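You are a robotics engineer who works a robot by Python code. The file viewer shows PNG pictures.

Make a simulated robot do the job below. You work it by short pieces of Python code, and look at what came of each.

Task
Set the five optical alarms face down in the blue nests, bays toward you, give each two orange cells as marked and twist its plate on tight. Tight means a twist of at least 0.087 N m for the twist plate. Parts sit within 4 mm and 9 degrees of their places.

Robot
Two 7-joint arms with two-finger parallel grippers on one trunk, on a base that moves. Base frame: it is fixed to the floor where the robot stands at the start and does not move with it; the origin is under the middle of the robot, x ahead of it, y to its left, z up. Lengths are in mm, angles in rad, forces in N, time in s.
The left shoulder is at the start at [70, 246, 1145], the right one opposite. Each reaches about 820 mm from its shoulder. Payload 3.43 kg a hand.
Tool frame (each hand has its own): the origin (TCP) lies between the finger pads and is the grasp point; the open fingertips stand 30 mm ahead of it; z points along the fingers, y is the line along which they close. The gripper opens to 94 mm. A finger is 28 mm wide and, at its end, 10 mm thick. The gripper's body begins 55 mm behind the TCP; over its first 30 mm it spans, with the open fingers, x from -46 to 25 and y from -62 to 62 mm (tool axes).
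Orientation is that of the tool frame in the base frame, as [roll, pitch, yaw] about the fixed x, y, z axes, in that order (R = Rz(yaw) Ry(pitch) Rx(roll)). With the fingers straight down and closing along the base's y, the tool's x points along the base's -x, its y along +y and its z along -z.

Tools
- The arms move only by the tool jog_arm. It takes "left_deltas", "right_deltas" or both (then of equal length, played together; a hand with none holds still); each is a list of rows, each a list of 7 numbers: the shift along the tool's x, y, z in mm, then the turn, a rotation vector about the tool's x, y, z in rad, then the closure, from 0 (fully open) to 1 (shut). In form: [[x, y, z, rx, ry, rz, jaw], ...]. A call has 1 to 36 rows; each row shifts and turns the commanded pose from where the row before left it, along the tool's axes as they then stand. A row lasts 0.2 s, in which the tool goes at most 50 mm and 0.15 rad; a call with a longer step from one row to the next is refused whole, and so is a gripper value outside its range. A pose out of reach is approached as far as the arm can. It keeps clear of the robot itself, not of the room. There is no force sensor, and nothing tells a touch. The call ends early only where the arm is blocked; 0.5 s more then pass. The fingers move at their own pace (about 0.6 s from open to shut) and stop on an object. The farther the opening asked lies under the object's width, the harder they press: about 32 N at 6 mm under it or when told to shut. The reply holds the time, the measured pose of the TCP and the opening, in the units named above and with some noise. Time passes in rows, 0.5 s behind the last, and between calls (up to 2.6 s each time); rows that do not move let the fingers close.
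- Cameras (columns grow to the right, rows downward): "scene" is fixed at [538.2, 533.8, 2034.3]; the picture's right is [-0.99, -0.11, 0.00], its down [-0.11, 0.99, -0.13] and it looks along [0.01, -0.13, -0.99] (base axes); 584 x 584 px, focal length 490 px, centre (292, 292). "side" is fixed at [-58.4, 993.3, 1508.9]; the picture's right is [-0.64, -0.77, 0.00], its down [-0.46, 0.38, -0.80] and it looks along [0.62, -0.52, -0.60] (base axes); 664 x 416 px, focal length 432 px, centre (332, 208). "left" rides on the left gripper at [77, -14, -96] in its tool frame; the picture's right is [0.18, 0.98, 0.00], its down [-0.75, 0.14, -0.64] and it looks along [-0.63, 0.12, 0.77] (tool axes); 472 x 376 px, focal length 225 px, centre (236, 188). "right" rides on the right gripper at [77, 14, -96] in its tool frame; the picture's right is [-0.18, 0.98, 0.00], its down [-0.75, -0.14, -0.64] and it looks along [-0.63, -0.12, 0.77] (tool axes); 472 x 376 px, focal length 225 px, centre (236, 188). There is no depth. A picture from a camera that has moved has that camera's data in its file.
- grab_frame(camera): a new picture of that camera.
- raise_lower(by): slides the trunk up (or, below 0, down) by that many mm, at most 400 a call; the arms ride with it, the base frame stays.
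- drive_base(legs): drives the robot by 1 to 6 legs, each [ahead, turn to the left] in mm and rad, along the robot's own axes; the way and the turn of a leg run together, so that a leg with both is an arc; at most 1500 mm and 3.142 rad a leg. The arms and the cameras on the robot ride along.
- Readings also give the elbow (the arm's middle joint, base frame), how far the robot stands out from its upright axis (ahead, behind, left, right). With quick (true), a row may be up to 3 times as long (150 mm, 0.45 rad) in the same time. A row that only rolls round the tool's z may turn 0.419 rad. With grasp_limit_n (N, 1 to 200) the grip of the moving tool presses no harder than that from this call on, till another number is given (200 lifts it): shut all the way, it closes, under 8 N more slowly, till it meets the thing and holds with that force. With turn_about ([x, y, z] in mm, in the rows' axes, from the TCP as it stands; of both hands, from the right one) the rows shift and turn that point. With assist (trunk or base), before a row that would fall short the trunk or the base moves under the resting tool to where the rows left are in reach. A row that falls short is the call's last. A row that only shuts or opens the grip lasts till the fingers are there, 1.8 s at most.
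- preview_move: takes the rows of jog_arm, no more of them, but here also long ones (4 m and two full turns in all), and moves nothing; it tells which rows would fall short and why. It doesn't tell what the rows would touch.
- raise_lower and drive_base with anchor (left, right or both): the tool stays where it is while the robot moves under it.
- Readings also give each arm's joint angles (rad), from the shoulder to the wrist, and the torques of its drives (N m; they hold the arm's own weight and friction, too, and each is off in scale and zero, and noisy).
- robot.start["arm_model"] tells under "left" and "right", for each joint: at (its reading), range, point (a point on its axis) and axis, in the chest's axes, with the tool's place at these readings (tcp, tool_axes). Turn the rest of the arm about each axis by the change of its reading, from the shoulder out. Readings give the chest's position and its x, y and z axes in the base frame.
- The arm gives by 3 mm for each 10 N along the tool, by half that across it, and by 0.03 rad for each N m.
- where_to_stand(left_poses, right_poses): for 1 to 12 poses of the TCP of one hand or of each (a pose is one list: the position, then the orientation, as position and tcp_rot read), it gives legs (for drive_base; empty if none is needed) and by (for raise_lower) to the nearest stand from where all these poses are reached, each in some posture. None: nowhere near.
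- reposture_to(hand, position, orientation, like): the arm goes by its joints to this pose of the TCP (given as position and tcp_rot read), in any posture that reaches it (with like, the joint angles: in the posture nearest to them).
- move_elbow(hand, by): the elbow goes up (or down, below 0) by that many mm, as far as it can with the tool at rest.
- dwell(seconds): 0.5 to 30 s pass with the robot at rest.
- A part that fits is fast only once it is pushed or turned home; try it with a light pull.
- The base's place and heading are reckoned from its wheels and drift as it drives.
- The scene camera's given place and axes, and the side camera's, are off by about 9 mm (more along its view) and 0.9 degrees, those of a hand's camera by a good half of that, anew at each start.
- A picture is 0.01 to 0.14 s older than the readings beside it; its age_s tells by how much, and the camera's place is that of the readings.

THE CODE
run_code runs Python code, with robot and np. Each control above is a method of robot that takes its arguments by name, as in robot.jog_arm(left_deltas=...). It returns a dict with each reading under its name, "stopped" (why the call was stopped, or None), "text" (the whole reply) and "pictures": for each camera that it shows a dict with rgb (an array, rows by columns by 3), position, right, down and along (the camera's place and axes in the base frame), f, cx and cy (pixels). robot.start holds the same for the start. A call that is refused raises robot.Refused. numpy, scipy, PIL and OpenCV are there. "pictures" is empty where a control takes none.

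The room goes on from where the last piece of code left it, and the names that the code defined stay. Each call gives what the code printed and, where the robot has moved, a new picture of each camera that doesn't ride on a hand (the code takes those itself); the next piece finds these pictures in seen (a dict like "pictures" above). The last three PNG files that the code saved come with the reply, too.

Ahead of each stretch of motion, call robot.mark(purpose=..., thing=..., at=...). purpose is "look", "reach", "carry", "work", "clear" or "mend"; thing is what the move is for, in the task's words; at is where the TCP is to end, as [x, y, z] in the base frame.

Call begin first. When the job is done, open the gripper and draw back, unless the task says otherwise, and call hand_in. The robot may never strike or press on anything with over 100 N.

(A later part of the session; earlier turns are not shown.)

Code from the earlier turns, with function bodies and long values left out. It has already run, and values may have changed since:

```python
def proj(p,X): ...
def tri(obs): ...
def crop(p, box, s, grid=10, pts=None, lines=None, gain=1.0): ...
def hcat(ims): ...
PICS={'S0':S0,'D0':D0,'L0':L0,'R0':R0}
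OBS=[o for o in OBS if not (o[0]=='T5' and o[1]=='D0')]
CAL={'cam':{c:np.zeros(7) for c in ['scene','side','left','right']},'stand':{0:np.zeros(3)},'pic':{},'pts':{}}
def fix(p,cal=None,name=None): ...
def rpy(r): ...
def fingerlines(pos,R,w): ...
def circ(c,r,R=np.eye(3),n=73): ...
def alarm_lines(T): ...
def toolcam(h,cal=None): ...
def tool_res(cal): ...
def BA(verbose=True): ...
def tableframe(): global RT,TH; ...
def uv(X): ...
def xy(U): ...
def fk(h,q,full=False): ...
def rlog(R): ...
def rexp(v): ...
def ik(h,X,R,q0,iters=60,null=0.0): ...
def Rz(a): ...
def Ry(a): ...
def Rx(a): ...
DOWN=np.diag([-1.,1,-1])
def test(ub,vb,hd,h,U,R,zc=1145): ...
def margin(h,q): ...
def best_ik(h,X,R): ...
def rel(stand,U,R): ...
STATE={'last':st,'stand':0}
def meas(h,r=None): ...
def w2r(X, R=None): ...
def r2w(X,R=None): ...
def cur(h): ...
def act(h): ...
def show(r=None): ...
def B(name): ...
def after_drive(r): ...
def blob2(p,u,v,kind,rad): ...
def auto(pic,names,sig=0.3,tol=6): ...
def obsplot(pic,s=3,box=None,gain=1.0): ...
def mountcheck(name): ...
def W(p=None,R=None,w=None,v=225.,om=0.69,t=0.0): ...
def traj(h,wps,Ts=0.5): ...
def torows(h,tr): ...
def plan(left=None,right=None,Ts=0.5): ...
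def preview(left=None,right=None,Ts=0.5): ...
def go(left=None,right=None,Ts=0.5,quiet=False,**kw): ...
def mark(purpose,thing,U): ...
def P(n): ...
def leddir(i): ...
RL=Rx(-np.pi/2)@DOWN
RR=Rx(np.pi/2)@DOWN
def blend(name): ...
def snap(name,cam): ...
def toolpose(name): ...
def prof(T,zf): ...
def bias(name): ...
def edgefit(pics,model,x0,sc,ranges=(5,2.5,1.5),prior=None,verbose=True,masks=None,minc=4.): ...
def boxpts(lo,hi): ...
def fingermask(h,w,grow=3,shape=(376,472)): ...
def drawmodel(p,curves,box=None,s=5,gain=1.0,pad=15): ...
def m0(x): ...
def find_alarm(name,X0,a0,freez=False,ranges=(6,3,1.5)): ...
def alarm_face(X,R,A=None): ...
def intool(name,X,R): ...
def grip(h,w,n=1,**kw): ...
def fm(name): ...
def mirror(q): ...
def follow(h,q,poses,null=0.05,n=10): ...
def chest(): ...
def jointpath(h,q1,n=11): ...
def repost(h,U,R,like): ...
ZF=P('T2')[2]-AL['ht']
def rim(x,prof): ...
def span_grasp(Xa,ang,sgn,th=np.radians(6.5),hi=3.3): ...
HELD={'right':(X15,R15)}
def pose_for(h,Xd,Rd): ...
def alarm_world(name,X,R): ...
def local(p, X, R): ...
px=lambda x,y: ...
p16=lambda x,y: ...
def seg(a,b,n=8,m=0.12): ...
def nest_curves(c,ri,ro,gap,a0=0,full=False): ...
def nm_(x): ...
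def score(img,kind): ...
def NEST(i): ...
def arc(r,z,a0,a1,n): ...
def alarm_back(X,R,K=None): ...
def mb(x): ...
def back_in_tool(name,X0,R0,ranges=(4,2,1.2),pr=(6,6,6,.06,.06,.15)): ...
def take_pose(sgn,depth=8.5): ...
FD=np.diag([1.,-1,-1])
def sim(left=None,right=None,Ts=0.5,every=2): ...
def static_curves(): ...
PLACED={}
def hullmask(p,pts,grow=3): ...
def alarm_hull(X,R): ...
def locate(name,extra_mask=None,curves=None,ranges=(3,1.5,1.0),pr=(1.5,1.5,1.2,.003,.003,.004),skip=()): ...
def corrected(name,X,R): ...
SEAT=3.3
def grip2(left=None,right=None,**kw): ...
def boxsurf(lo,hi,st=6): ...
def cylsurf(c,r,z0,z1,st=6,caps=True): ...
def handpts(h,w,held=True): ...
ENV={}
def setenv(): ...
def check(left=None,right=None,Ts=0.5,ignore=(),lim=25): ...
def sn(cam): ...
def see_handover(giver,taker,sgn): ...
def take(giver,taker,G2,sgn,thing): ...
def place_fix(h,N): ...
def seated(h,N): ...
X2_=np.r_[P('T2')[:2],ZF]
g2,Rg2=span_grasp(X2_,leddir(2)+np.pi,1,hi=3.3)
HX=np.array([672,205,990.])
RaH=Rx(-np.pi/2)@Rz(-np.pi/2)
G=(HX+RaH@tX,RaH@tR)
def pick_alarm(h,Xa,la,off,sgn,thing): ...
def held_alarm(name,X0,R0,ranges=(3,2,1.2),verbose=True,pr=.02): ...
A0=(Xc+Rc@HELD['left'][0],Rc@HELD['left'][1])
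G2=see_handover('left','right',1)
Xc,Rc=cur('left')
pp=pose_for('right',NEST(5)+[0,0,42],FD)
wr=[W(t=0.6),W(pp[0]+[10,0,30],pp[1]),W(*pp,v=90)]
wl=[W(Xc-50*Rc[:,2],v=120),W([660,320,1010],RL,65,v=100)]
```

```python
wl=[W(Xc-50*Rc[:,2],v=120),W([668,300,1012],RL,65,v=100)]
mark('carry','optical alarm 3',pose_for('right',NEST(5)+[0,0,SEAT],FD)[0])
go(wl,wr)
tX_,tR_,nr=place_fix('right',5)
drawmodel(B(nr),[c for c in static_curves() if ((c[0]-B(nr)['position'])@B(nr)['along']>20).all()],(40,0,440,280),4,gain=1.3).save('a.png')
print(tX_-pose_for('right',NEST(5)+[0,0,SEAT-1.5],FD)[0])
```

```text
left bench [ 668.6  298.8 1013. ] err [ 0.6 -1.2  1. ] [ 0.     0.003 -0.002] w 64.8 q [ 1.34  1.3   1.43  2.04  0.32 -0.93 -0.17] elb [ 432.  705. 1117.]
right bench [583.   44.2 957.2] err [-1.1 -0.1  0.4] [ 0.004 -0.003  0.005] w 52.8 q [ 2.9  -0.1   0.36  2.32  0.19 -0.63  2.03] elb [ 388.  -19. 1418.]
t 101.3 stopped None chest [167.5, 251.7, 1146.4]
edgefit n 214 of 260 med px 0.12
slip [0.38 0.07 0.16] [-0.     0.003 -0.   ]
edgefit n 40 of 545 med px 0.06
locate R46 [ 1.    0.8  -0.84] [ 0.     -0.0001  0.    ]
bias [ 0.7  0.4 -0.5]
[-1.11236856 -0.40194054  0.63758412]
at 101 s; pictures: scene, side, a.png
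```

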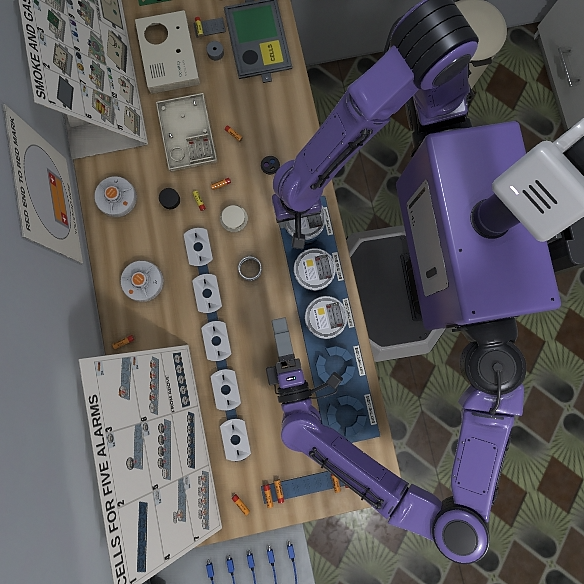

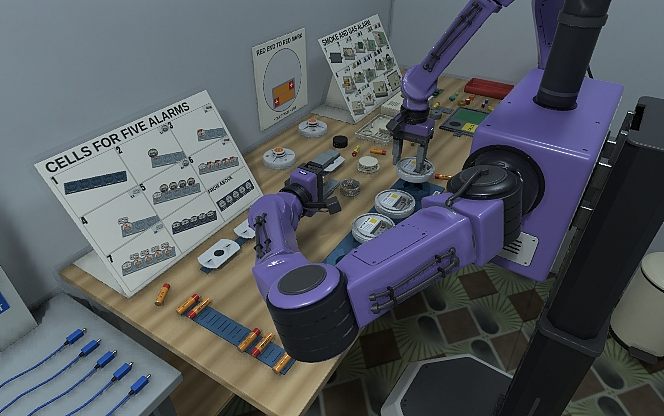

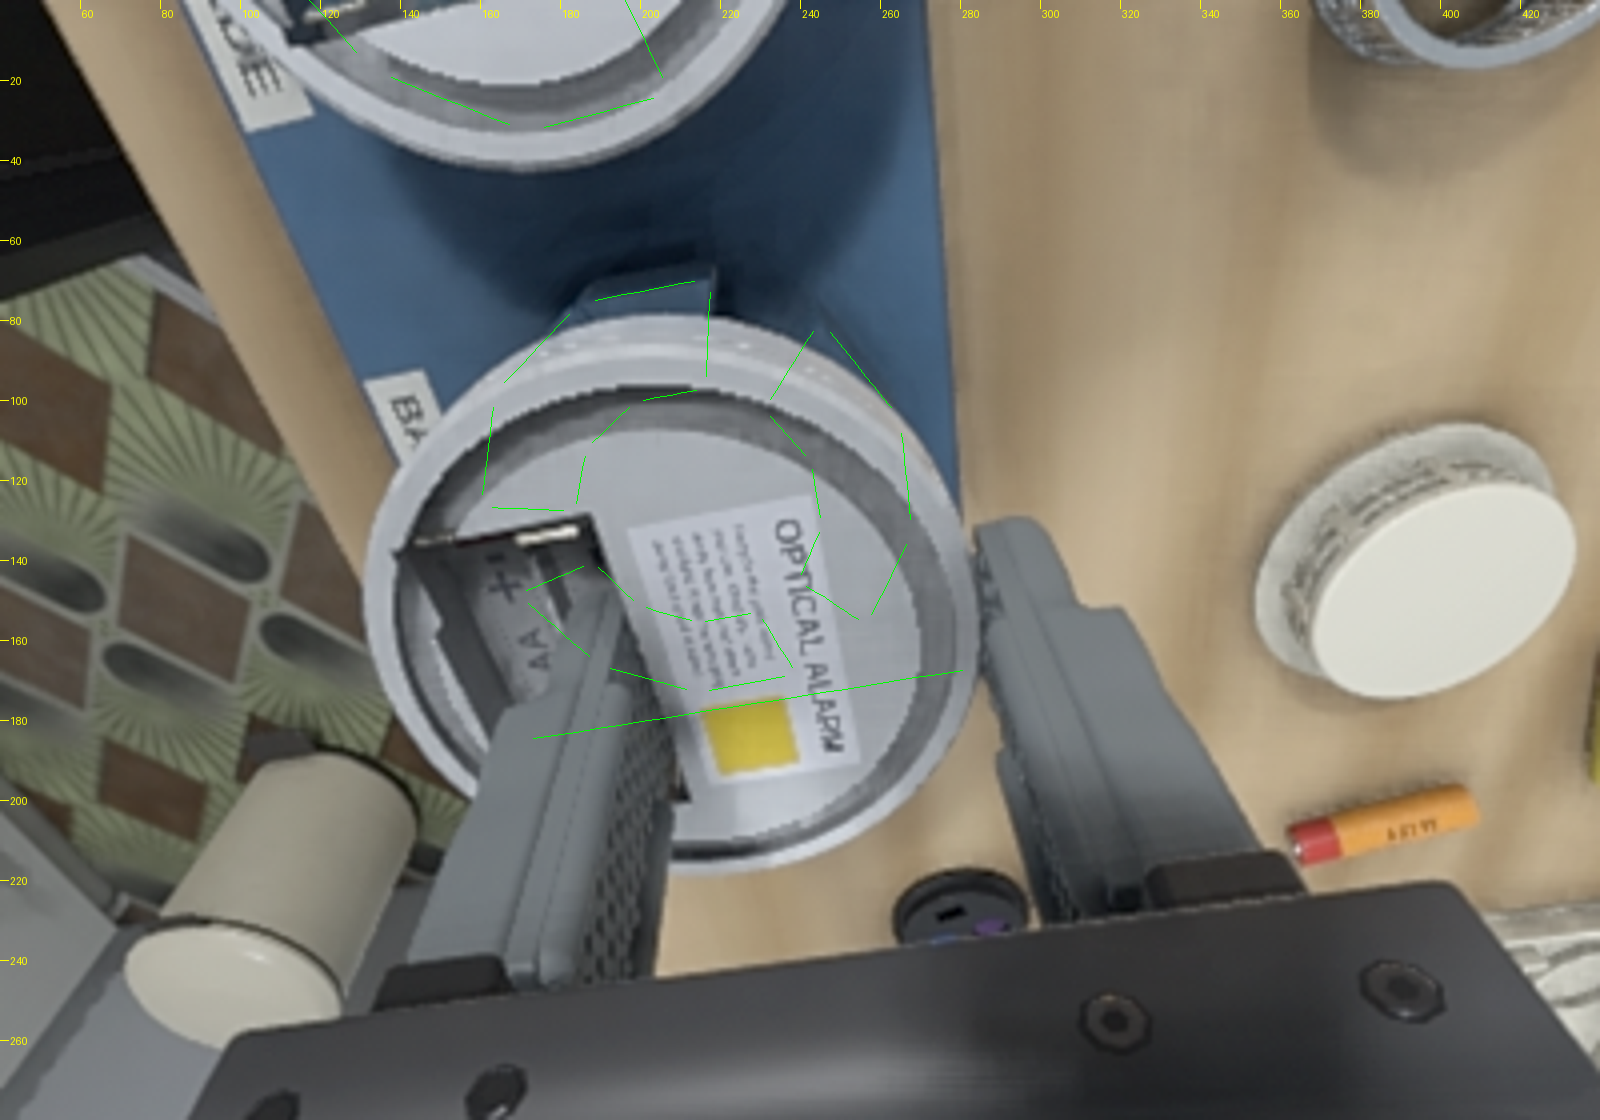

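```python
def set_down(h,N,tX_,tR_):
    go(**{h:[W(tX_+[0,0,22],tR_,v=70),W(tX_+[0,0,8],v=55),W(tX_,v=25)]},Ts=0.3)
    d,n=seated(h,N); assert d[2]<5.2 and np.hypot(*d[:2])<3
    mark('clear',f'optical alarm in nest {N}',tX_+[0,0,35])
    grip(h,64); HELD[h]=None; PLACED[N]=(NEST(N)+[0,0,SEAT],FD); setenv()
set_down('right',5,tX_,tR_)
print(tri([(B('S1'),423,329),(B('D1'),452,247)]),chest()[0])
X3=np.r_[P('T3')[:2],ZF]; X4=np.r_[P('T4')[:2],ZF]
g3,Rg3=span_grasp(X3,leddir(3)+np.pi/3,1); g4,Rg4=span_grasp(X4,leddir(4)+np.pi,-1)
SEEDS=[[2.3,0,0.3,1.7,0,-1,0.4],[2.0,0.3,-0.8,1.7,0.8,-1.4,-0.6],[1.5,0.5,1.0,1.8,-1,-1.3,1.5],[1.9,0.9,0.8,1.9,0.8,-1,-0.5],[2.8,-0.1,0.4,2.3,0.2,-0.6,2.0]]
def best_ik(h,X,R):
    best=None
    for s in SEEDS:
        q,e1,e2=ik(h,X,R,np.array(s),45,0.15); sc=margin(h,q) if e1<1 and e2<.01 and q[5]<0 else -(e1/100+e2)
        if best is None or sc>best[0]: best=(sc,q)
    return best
tX,tR=take_pose(-1)
for st_ in[(235,194,0.55,1145),(275,205,0.55,1145),(275,205,0.45,1145),(300,210,0.45,1145)]:
    print(st_,*[f"{n}:{best_ik(h,*rel(st_,U,R))[0]:.2f}" for h,n,U,R in[('right','A3',g3,Rg3),('right','A4',g4,Rg4),('left','N1',NEST(1)+FD@tX,FD@tR),('left','N2',NEST(2)+FD@tX,FD@tR),('right','l2',(1037,225,884),Rx(0.2)@Rz(0.2)@DOWN),('right','N2',(545,391,925),DOWN),('right','N1',(545,506,925),DOWN),('left','r1',(540,642,890),Rz(np.pi/2)@DOWN),('left','r5',(773,642,890),Rz(np.pi/2)@DOWN)]])
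```

```text
left bench [ 668.5  298.9 1013.2] err [ 0.5 -1.1  1.2] [ 0.     0.003 -0.002] w 64.8 q [ 1.34  1.3   1.43  2.04  0.32 -0.93 -0.17] elb [ 432.  705. 1117.]
right bench [583.2  43.7 918.2] err [0.3 0.1 0.8] [ 0.001 -0.001 -0.   ] w 52.8 q [ 2.77 -0.15  0.35  2.31  0.16 -0.5   1.99] elb [ 420.   -6. 1400.]
t 102.8 stopped None chest [167.3, 251.8, 1146.5]
edgefit n 214 of 260 med px 0.12
edgefit n 26 of 443 med px 0.05
locate R47 [ 0.61 -0.   -0.18] [-0.     -0.0001  0.0001]
on nest 5 [-0.1 -0.3  3.2] [ 0.001  0.001 -0.004] slip [ 0.01 -0.    0.01]
left bench [ 668.7  298.9 1012.9] err [ 0.7 -1.1  0.9] [ 0.     0.003 -0.002] w 64.8 q [ 1.34  1.3   1.43  2.04  0.32 -0.93 -0.17] elb [ 432.  705. 1117.]
right bench [582.7  44.3 917.4] err [-0.2  0.7  0. ] [ 0.002 -0.    -0.   ] w 63.7 q [ 2.77 -0.15  0.34  2.31  0.16 -0.49  1.99] elb [ 424.  -10. 1400.]
t 103.3 stopped None chest [167.6, 251.8, 1146.4]
(array([369.23356317, 348.12011153, 977.75390341]), [array([ 1.2, -0.9]), array([-1.8,  0.2])]) [ 235.27355931  193.09474809 1146.4       ]
(235, 194, 0.55, 1145) A3:0.91 A4:0.12 N1:0.49 N2:0.38 l2:-0.16 N2:0.52 N1:0.33 r1:0.69 r5:-0.20
(275, 205, 0.55, 1145) A3:1.07 A4:0.64 N1:0.41 N2:0.35 l2:0.54 N2:0.44 N1:0.30 r1:0.52 r5:0.51
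(275, 205, 0.45, 1145) A3:1.04 A4:0.51 N1:0.36 N2:0.38 l2:0.20 N2:0.49 N1:0.19 r1:0.42 r5:0.73
(300, 210, 0.45, 1145) A3:1.08 A4:0.73 N1:0.30 N2:0.32 l2:0.57 N2:0.45 N1:0.17 r1:0.33 r5:0.81
at 103 s; pictures: scene, side
```

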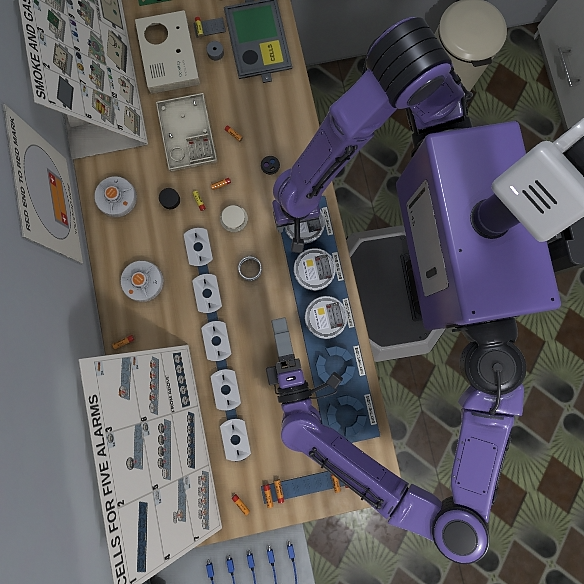

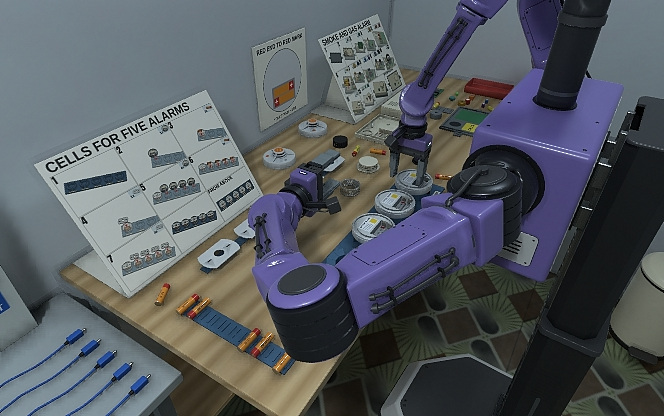

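```python
Xr,Rr_=cur('right'); dh=0.57
wr=[W(Xr+[0,0,35],v=100),W([712,-225,1000],Rz(-dh)@Rg3,90)]
check(None,wr); preview(None,wr)
mark('reach','optical alarm 4',g3)
go(None,wr)
r=robot.drive_base(legs=[[48,dh]]); print(r['stopped'],r['robot x, y, heading']); after_drive(r); show()
print(chest()[0],rlog(chest()[1]))
nl=sn('left');nr=sn('right');ns=sn('scene');nd=sn('side'); print(nl,nr,ns,nd)
hcat([crop(B(n),(0,0,472,300),2.1,20,pts=[proj(B(n),P(k)) for k in CAL['pts'] if (P(k)-B(n)['position'])@B(n)['along']>30]) for n in(nl,nr)]).save('a.png')
```

```text
rows 13 
  r-nest5: 0:16 
  r-placed5: 0:2 1:6 2:21
13 rows: every row is in reach
left bench [ 668.6  298.8 1013. ] err [ 0.6 -1.2  1. ] [ 0.     0.003 -0.002] w 64.8 q [ 1.34  1.3   1.43  2.04  0.32 -0.93 -0.17] elb [ 432.  705. 1117.]
right bench [ 710.5 -223.3 1000.4] err [-1.5  1.7  0.4] [ 0.004 -0.002 -0.001] w 90.4 q [ 2.66  0.52  0.02  1.72 -0.36 -1.21  0.84] elb [ 428. -208. 1356.]
t 106.3 stopped None chest [167.5, 251.7, 1146.2]
None [211.2, 276.3, 0.808]
left bench [ 594.1  523.9 1014. ] err [0. 0. 0.] [0. 0. 0.] w 64.8 q [ 1.34  1.3   1.42  2.04  0.32 -0.93 -0.17] elb [ 181.  737. 1117.]
right bench [907.1 103.5 999.4] err [0. 0. 0.] [0. 0. 0.] w 90.4 q [ 2.67  0.53  0.02  1.72 -0.37 -1.2   0.83] elb [ 655.  -35. 1355.]
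t 108.5 stopped None chest [208.4, 275.7, 1145.4]
[ 281.31330884  203.87396249 1145.4       ] [0.00036151 0.00012665 0.51157859]
L48 R49 S50 D51
at 108 s; pictures: scene, side, a.png
```

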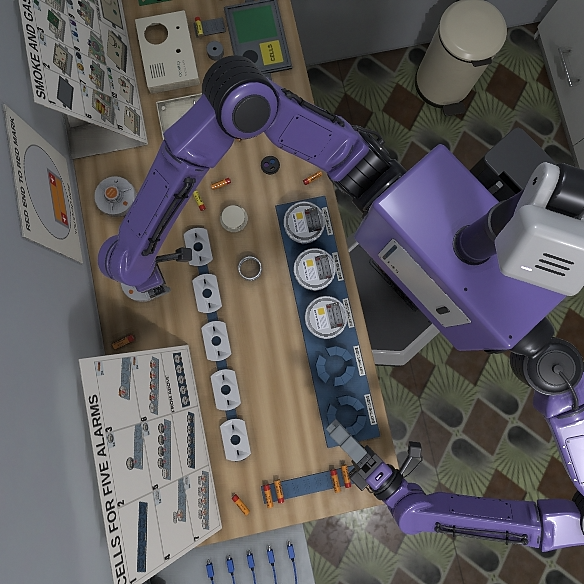

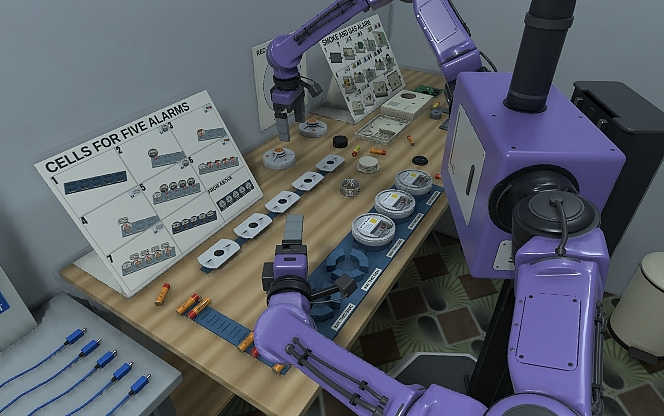

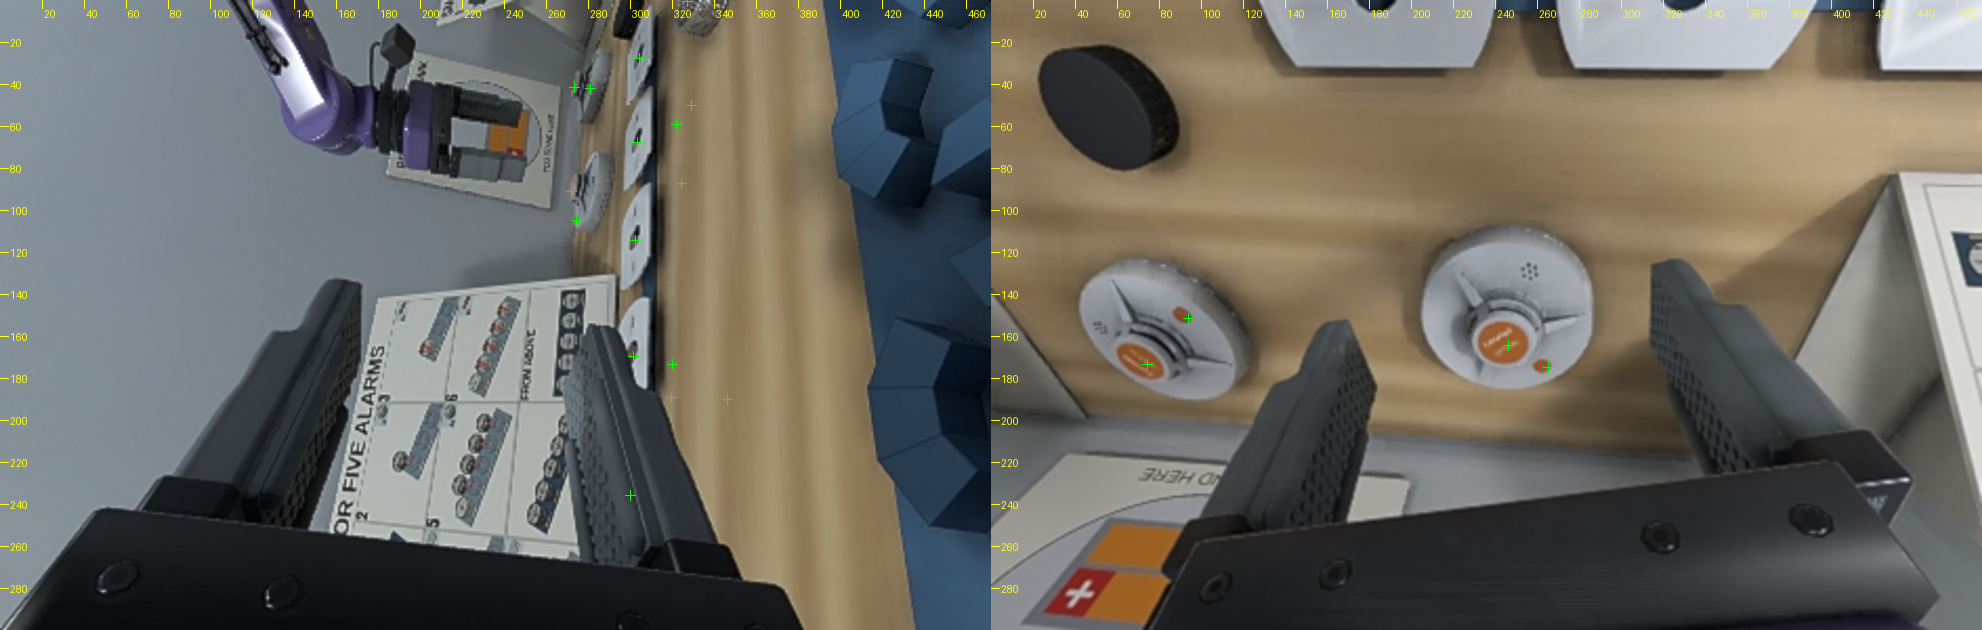

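```python
import inspect
auto('R49',['T3','E3','T4','E4'])
auto('L48',['H2','H3','H4'])
SD=BA()
ims=[]
for n,L_ in(('R49',['T3','E3','T4','E4']),('L48',['H2','H3','H4','H5'])):
    ims.append(crop(B(n),(0,0,472,376),2,50,pts=[proj(B(n),P(k)) for k in L_],gain=1.2))
hcat(ims).save('a.png')
hcat([crop(PICS['S50'],(0,0,584,584),1.5,50),crop(PICS['D51'],(0,0,664,416),1.5,50)]).save('b.png')
print(P('T3'),P('T4'),P('H3'),P('C1'),P('C3'))
```

```text
R49 T3:[-2.7 -0.9] a=1.06; E3:[-2.8 -0.5] a=0.85; T4:[-3.4 -1.2] a=1.06; E4:[-3.1 -1.4] a=0.95
L48 H2:[-8.9  1.2] a=7.30; H3:[-0.3 -1.6] a=0.90; H4:[-0.2 -1.7] a=0.93
cost 89.2 n 392 190
scene [ 5.6 -1.5 10.3] [-0.0006  0.0117  0.0122  0.0005] sd [4.8 3.7 3.1] [0.0031 0.0042 0.002  0.002 ]
side [  2.2   2.7 -12.3] [-0.001   0.0047  0.0049 -0.0005] sd [2.  1.7 3. ] [0.0016 0.002  0.0018 0.0019]
left [ 7.6 -5.7  1.6] [-0.0066  0.0008 -0.0111  0.0008] sd [0.2 0.6 0.7] [0.0021 0.0016 0.0013 0.0017]
right [-4.6  0.4 -2.7] [ 0.0053 -0.0022  0.0104 -0.0007] sd [0.3 0.5 0.8] [0.0022 0.0018 0.0014 0.0018]
stand 1 [-1.1558  3.6226  0.0079] [1.101  1.4067 0.0024]
stand 2 [ 0.8444 -1.7336  0.0198] [1.6583 2.8384 0.0041]
tip [13.55 47.69 29.14] [0.22 0.39 0.8 ]
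scr [ 24.77  39.07 -64.69] [0.99 0.77 0.75]
scr2 [21.41  0.    0.  ] [0.43 1.   1.  ]
  res H2 L48 [ 7.48 -1.34]
[971.08502093  97.99453737 888.77876334] [ 998.92841411 -121.00465338  888.77020065] [823.47468476 275.83418867 865.45843686] [620.30260951 570.76222823 856.17304678] [495.41602739 -18.28809053 856.16528913]
at 108 s; pictures: a.png, b.png
```

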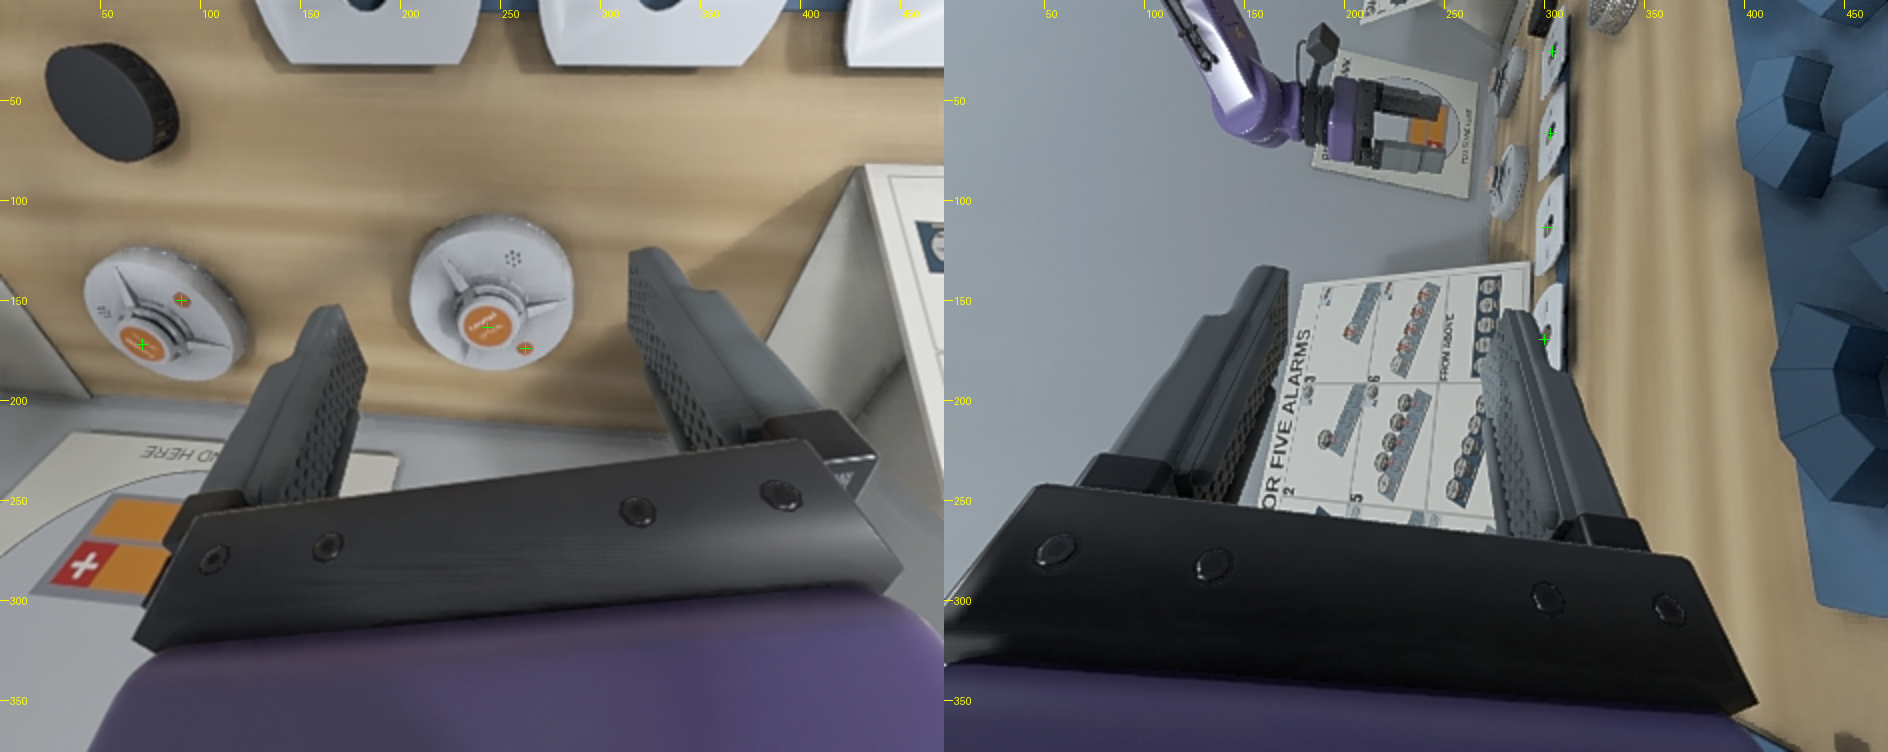

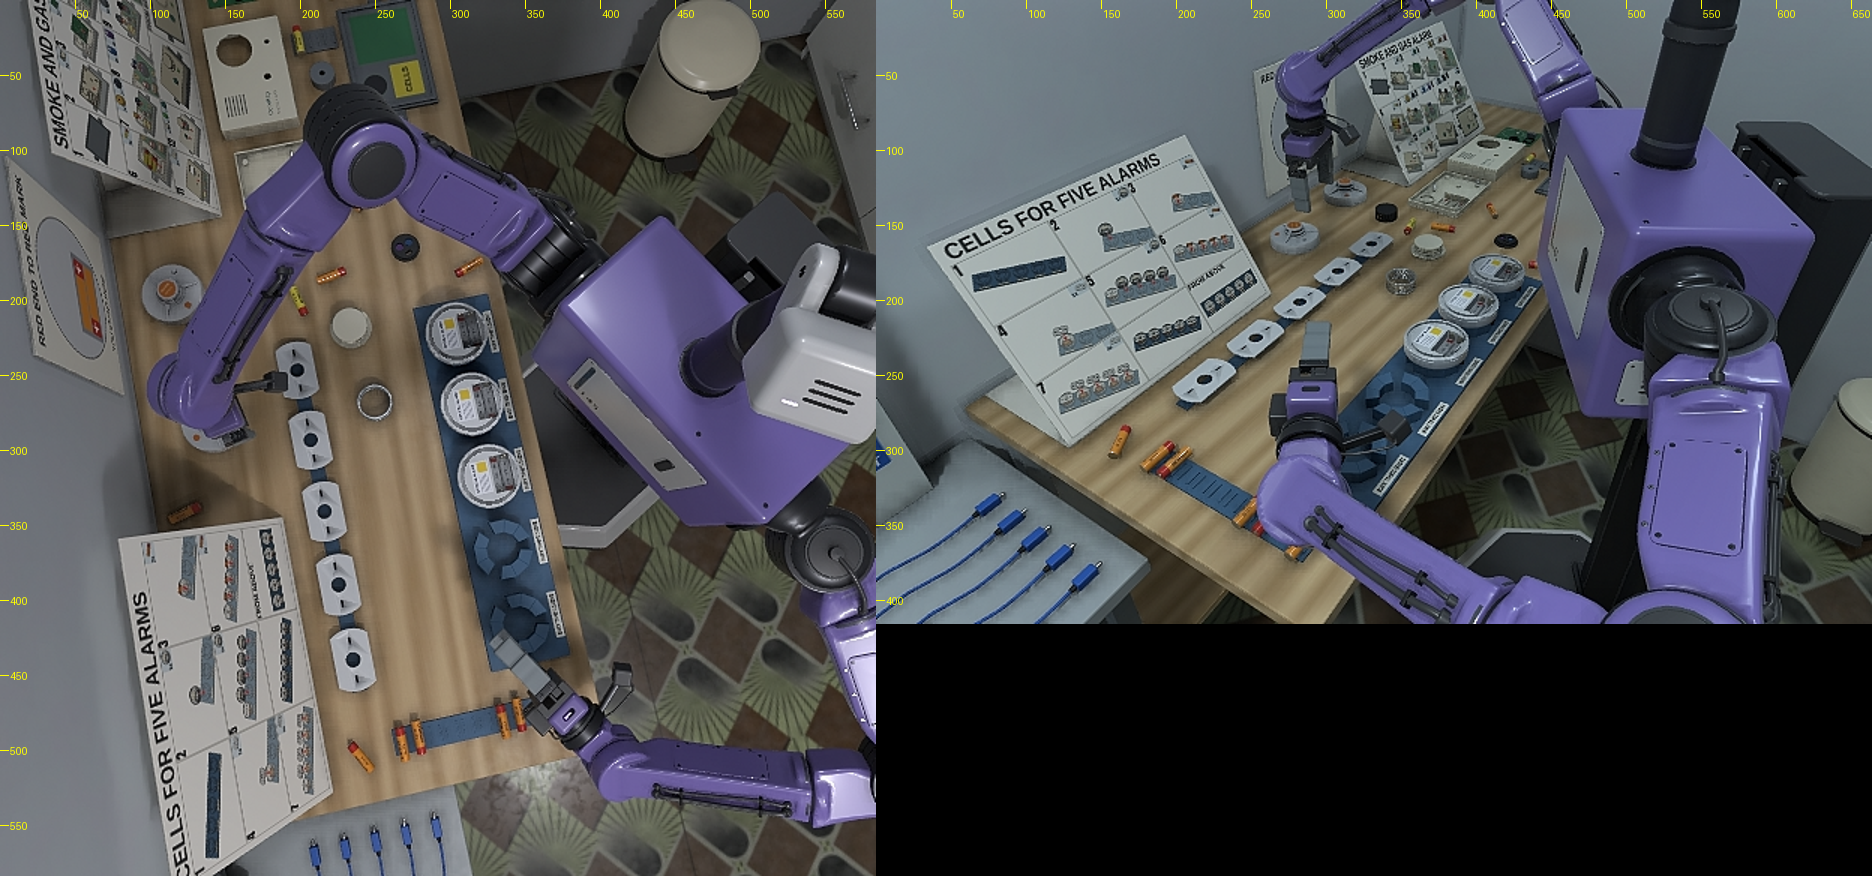

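```python
OBS[:]=[o for o in OBS if not(o[0]=='H2' and o[1]=='L48')]
auto('L48',['H3','H4','H5'])
SD=BA()
xa3=find_alarm('R49',np.r_[P('T3')[:2],ZF],leddir(3)); xa4=find_alarm('R49',np.r_[P('T4')[:2],ZF],leddir(4))
print(xa3,xa4,leddir(3),leddir(4))
hcat([drawmodel(B('R49'),alarm_face(x[:3],Rz(x[3])),None,5,gain=1.2) for x in(xa3,xa4)]).save('a.png')
X3=xa3[:3];X4=xa4[:3]
g3,Rg3=span_grasp(X3,xa3[3]+np.pi/3,1); g4,Rg4=span_grasp(X4,xa4[3]+np.pi,-1)
print(g3,np.round(Rg3,2),g4,np.round(Rg4,2),sep='\n')
show(); print(cur('left'),cur('right'),chest()); print(list(ENV))
wr=[W(g3+[0,0,48],Rg3,90,v=180)]
check(right=wr+[W(g3)]); preview(right=wr+[W(g3)])
```

```text
L48 H3:[ 0.4 -0.6] a=0.91; H4:[ 0.1 -0.2] a=0.93; H5:[-0.   0.7] a=1.01
cost 28.8 n 392 190
scene [ 3.9 -1.6 12.2] [-0.0007  0.0139  0.012   0.0006] sd [4.7 3.7 3.1] [0.0031 0.004  0.002  0.002 ]
side [  2.2   2.4 -10.8] [-0.0015  0.0054  0.0039 -0.0005] sd [2.  1.7 3. ] [0.0016 0.002  0.0018 0.0019]
left [ 7.6 -5.4  1.9] [-0.0042  0.0009 -0.0109  0.0004] sd [0.2 0.5 0.7] [0.0019 0.0016 0.0013 0.0016]
right [-4.7  0.7 -2.4] [ 0.0068 -0.0017  0.0094 -0.0003] sd [0.3 0.5 0.8] [0.0021 0.0018 0.0014 0.0017]
stand 1 [-1.8798  3.4252  0.0076] [1.073  1.3965 0.0024]
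stand 2 [-1.6208  4.1521  0.0122] [1.5477 2.3401 0.0035]
tip [13.51 47.6  29.1 ] [0.22 0.38 0.8 ]
scr [ 24.78  38.81 -64.72] [0.99 0.77 0.74]
scr2 [21.27  0.    0.  ] [0.42 1.   1.  ]
edgefit n 209 of 210 med px 0.13
edgefit n 213 of 210 med px 0.14
[969.64439985  98.80676674 869.36326128   0.69191066] [ 997.00156361 -120.46259778  869.36079216    2.29548625] 0.7023989426741176 2.297110431046718
[966.9807646  114.48263515 897.56440201]
[[-0.99 -0.17  0.02]
 [-0.17  0.98 -0.11]
 [ 0.   -0.11 -0.99]]
[1007.54209751 -132.36742657  897.5619329 ]
[[-0.75 -0.66 -0.08]
 [-0.66  0.74  0.08]
 [ 0.    0.11 -0.99]]
left bench [ 593.2  525.5 1014. ] err [0. 0. 0.] [0. 0. 0.] w 64.8 q [ 1.34  1.3   1.42  2.04  0.32 -0.93 -0.17] elb [ 179.  737. 1117.]
right bench [908.  106.5 999.4] err [0. 0. 0.] [0. 0. 0.] w 90.4 q [ 2.67  0.53  0.02  1.72 -0.37 -1.2   0.83] elb [ 657.  -33. 1355.]
t 108.5 stopped None chest [208.4, 275.7, 1145.4]
(array([ 593.21607257,  525.5459846 , 1014.        ]), array([[-0.84611716, -0.00296005,  0.53298873],
       [-0.53298194, -0.00280573, -0.84612197],
       [ 0.00399999, -0.99999168,  0.00079632]])) (array([908.04244081, 106.51467568, 999.4       ]), array([[-0.98254101, -0.18472697,  0.02211595],
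       [-0.1860354 ,  0.97679574, -0.10611749],
       [-0.002     , -0.10837914, -0.99410762]])) (array([ 281.81872254,  204.09082381, 1145.4       ]), array([[ 0.86976659, -0.4934174 ,  0.00022876],
       [ 0.4934174 ,  0.86976659, -0.00027869],
       [ 0.        ,  0.0004    ,  1.        ]]))
['tray', 'nest1', 'nest2', 'nest3', 'nest4', 'nest5', 'placed4', 'sheet1', 'sheet2', 'wall', 'alarm3', 'alarm4', 'plate1', 'plate2', 'plate3', 'plate4', 'plate5', 'cap', 'black', 'disc', 'basebox', 'graybox', 'placed3', 'ring', 'placed5']
rows 6 
  r-alarm3: 3:20 4:8 5:4 
  r-table: 4:19 5:10
6 rows: every row is in reach
at 108 s; pictures: scene, side, a.png
```

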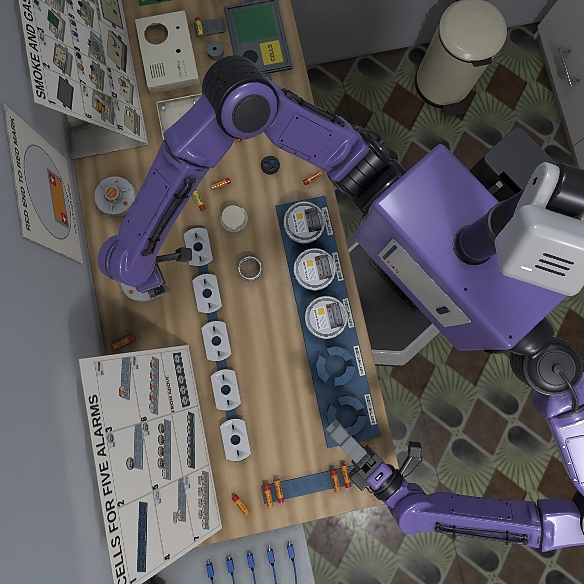

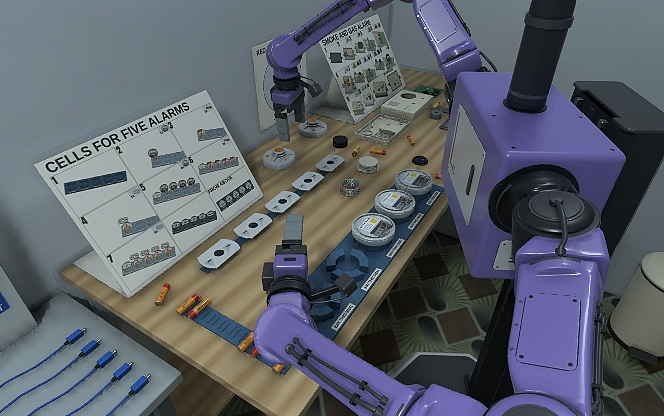

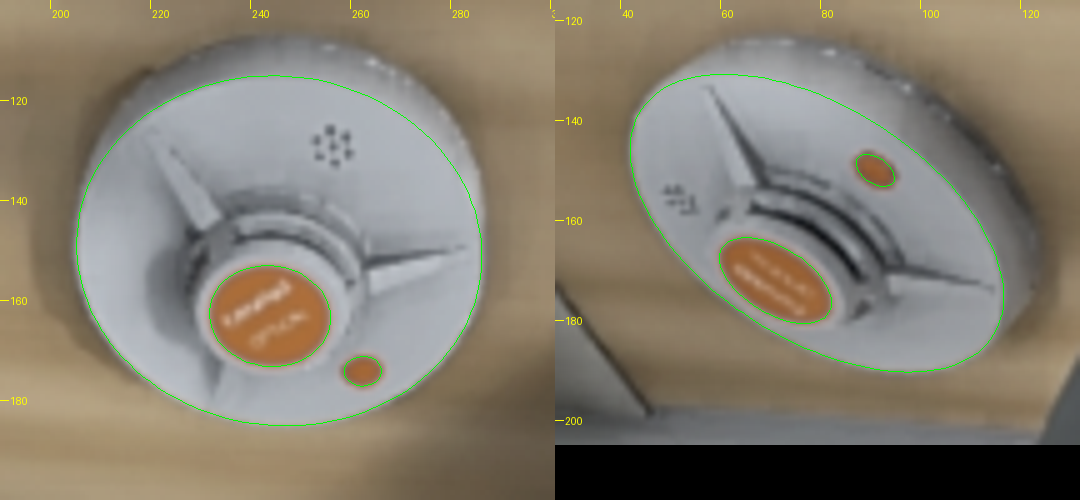

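```python
mark('reach','optical alarm 4',g3)
go(right=[W(g3+[0,0,48],Rg3,90,v=140)],Ts=0.4)
pick_alarm('right',X3,xa3[3],np.pi/3,1,'optical alarm 4')
```

```text
left bench [ 593.3  525.8 1013.7] err [ 0.1  0.3 -0.3] [0. 0. 0.] w 64.8 q [ 1.34  1.3   1.42  2.04  0.32 -0.92 -0.17] elb [ 175.  740. 1117.]
right bench [968.  113.  945.2] err [ 1.  -1.5 -0.4] [ 0.001 -0.001  0.002] w 90.4 q [ 2.36  0.52  0.1   1.42 -0.34 -1.18  0.75] elb [ 706.    3. 1303.]
t 110.0 stopped None chest [208.0, 276.1, 1145.4]
edgefit n 205 of 210 med px 0.13
found [-0.1 -0.8  1.3] -0.001 bias [ 1.  -1.  -0.6]
edgefit n 176 of 210 med px 0.11
before closing off by [-0.33  0.79  0.98]
left bench [ 590.6  523.8 1013.6] err [-2.6 -1.7 -0.4] [ 0.    -0.002 -0.001] w 64.8 q [ 1.34  1.3   1.42  2.04  0.32 -0.93 -0.18] elb [ 177.  738. 1121.]
right bench [964.6 114.3 905.8] err [-1.7  0.2  6.4] [ 0.007 -0.006  0.005] w 60.0 q [ 2.27  0.53  0.12  1.42 -0.4  -1.08  0.74] elb [ 719.    4. 1285.]
t 112.6 stopped None chest [205.1, 276.5, 1146.7]
edgefit n 67 of 210 med px 0.31
held [-0.37 -9.28 30.83] [-0.049 -0.025  0.098]
Traceback (most recent call last):
  File "code68", line 3, in <module>
    pick_alarm('right',X3,xa3[3],np.pi/3,1,'optical alarm 4')
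    ~~~~~~~~~~^^^^^^^^^^^^^^^^^^^^^^^^^^^^^^^^^^^^^^^^^^^^^^^
  File "code56", line 13, in pick_alarm
    assert 70.3<r[h+'_grip_width']<74
           ^^^^^^^^^^^^^^^^^^^^^^^^^^
AssertionError
at 113 s; pictures: scene, side, a.png
```

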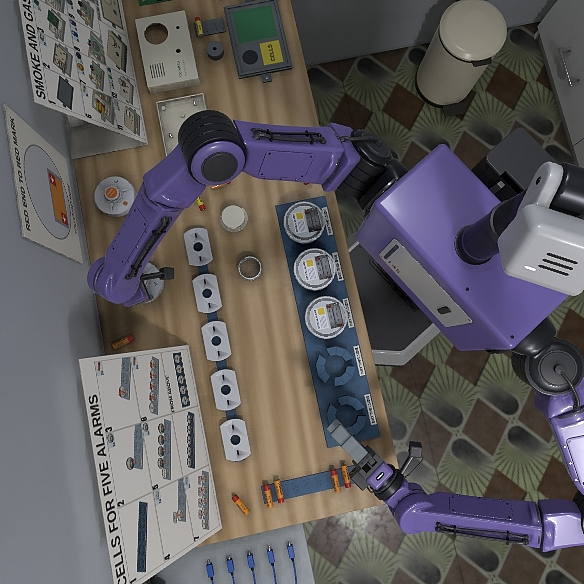

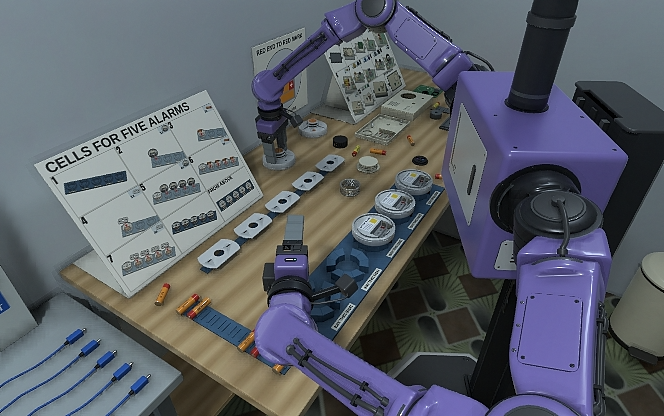

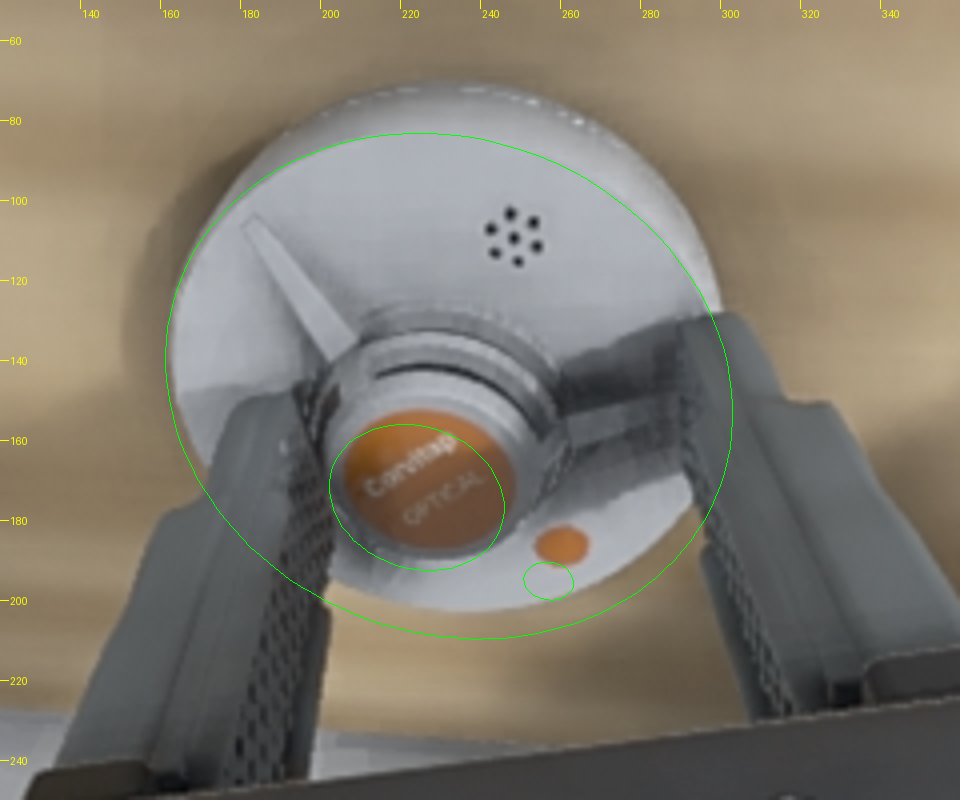

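```python
HELD['right']=None
n=sn('right'); print(n)
x=find_alarm(n,X3,xa3[3],freez=True,ranges=(8,4,2,1.2)); print(x, x[:3]-X3,'bias',bias(n), toolpose(n)[0], cur('right')[0], act('right')[0])
drawmodel(B(n),alarm_face(x[:3],Rz(x[3])),(120,50,360,250),4,gain=1.3).save('a.png')
for k in list(PICS)[-5:]:
    if k[0]=='R':
        y=find_alarm(k,x[:3],x[3],freez=True,ranges=(8,4,2,1.2)); print(k,np.round(y,2),np.round(toolpose(k)[0],1))
print(g3)
```

```text
R55
edgefit n 166 of 210 med px 0.15
[968.27278552 101.12069378 868.95259763   0.68793357] [-1.37161432  2.31392704 -0.41066365] bias [-1.93166729 -0.54699818  6.21062124] [964.37142474 113.58905377 905.64726938] [966.30309203 114.13605194 899.43664813] [964.55711185 114.29554686 905.8       ]
edgefit n 203 of 210 med px 0.13
R52 [969.47  98.02 870.69   0.69] [968.  113.4 945. ]
edgefit n 175 of 210 med px 0.13
R53 [968.69  98.64 869.66   0.69] [965.5 113.7 899.2]
edgefit n 164 of 210 med px 0.15
R54 [968.25 101.12 868.98   0.69] [964.4 113.6 905.6]
edgefit n 166 of 210 med px 0.15
R55 [968.27 101.12 868.95   0.69] [964.4 113.6 905.6]
[966.9807646  114.48263515 897.56440201]
at 113 s; pictures: a.png
```

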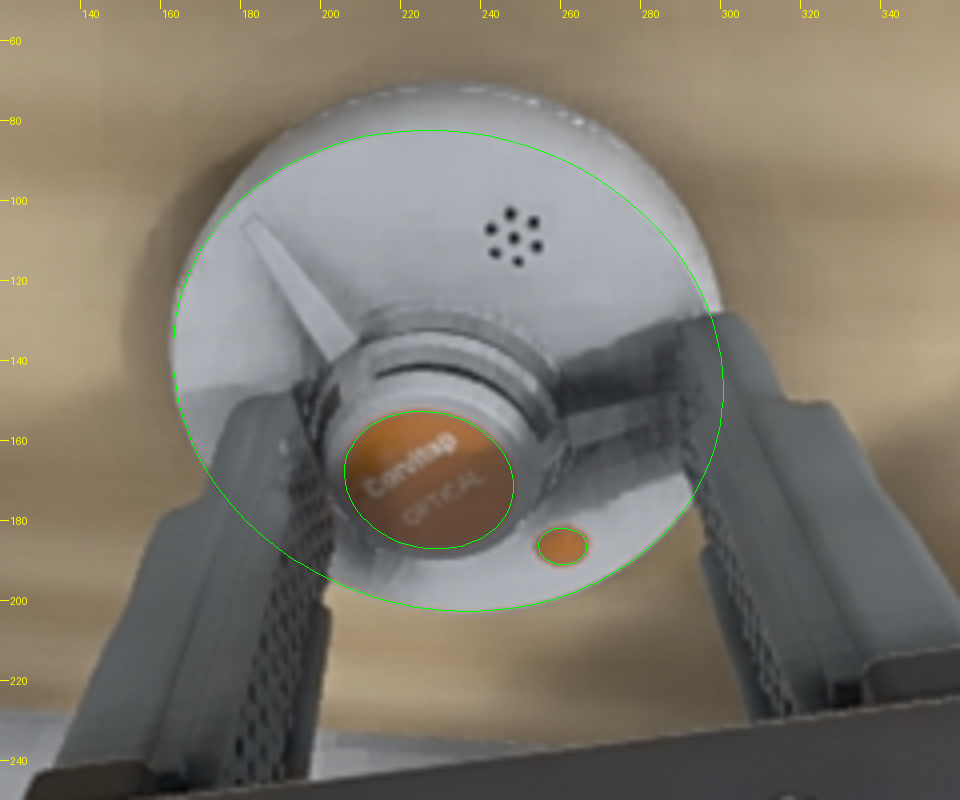

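```python
Xa=np.r_[x[0]+0.5,x[1],869.2]; la=x[3]
g,Rg=span_grasp(Xa,la+np.pi/3,1,th=np.radians(7),hi=1.8)
print(g)
mark('mend','optical alarm 4',g)
c0=cur('right')[0]
go(right=[W(c0+[0,0,8],v=40),W(np.r_[g[:2],c0[2]+8],Rg,85,t=0.45),W(g,v=40)],Ts=0.25)
n=sn('right'); Xe=Rg.T@(Xa-g); Re=Rg.T@Rz(la); X_,R_,tc=held_alarm(n,Xe,Re,pr=.01); print('before closing off by',np.round(X_-Xe,2),np.round(rlog(R_@Re.T),3))
drawmodel(tc,alarm_face(X_,R_),(120,50,360,250),4,gain=1.3).save('a.png')
```

```text
[966.13017977 117.05629781 895.55532764]
left bench [ 592.1  525.  1013.3] err [-1.1 -0.5 -0.7] [ 0.001 -0.001  0.001] w 64.8 q [ 1.34  1.3   1.42  2.04  0.32 -0.93 -0.18] elb [ 177.  738. 1121.]
right bench [967.3 116.9 895.3] err [ 1.2 -0.2 -0.3] [-0.002 -0.001 -0.001] w 84.6 q [ 2.24  0.51  0.12  1.4  -0.39 -1.08  0.76] elb [ 722.   13. 1280.]
t 115.2 stopped None chest [206.8, 275.3, 1145.9]
edgefit n 181 of 210 med px 0.16
before closing off by [-0.3   2.1   0.67] [-0.001 -0.002  0.001]
at 115 s; pictures: scene, side, a.png
```

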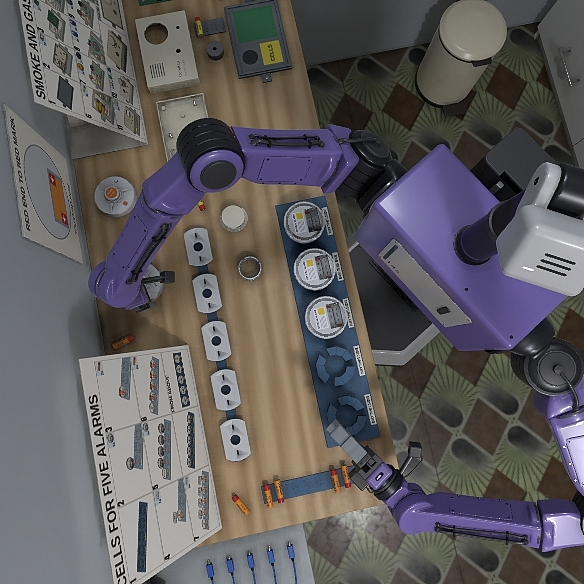

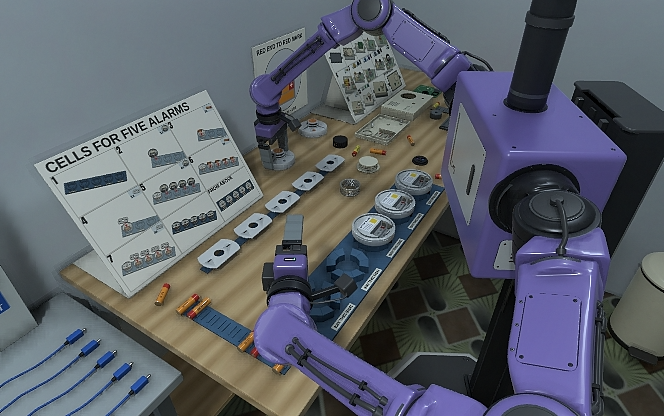

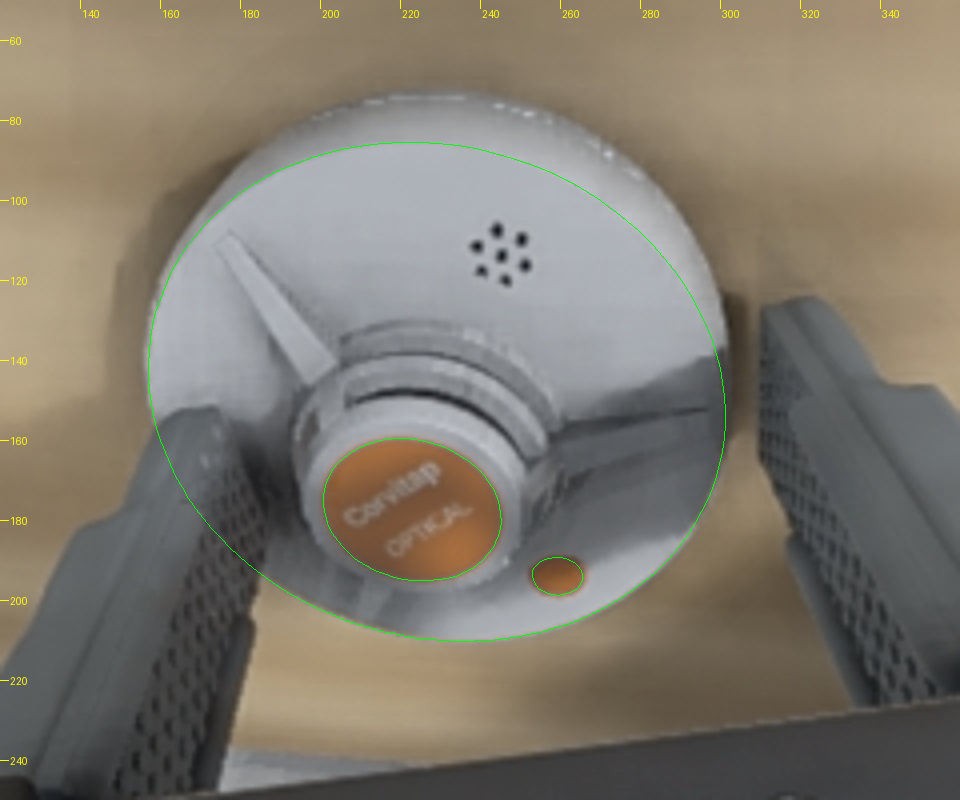

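```python
r=grip('right',60); n=sn('right'); X_,R_,tc=held_alarm(n,X_,R_,pr=.01); print('held',np.round(X_,2),np.round(rlog(R_@Re.T),3),Xe); HELD['right']=(X_,R_)
drawmodel(tc,alarm_face(X_,R_),(120,50,360,250),4,gain=1.3).save('a.png')
print(HX,RaH,RL,RR)
```

```text
left bench [ 591.9  525.4 1013.1] err [-1.3 -0.1 -0.9] [ 0.001 -0.001  0.001] w 64.8 q [ 1.34  1.3   1.42  2.04  0.32 -0.93 -0.18] elb [ 177.  738. 1121.]
right bench [966.7 117.5 897.7] err [0.6 0.5 2.1] [-0.01  -0.004 -0.002] w 71.8 q [ 2.24  0.5   0.11  1.4  -0.39 -1.08  0.76] elb [ 722.   16. 1284.]
t 115.7 stopped None chest [206.5, 275.6, 1146.0]
edgefit n 174 of 210 med px 0.14
held [ -0.42 -13.09  30.35] [-0.007  0.     0.012] [ -0.         -12.82091985  28.12746256]
[672. 205. 990.] [[ 0.  1.  0.]
 [-0.  0.  1.]
 [ 1. -0.  0.]] [[-1.  0.  0.]
 [ 0.  0. -1.]
 [ 0. -1. -0.]] [[-1.  0.  0.]
 [ 0.  0.  1.]
 [ 0.  1. -0.]]
at 116 s; pictures: scene, side, a.png
```

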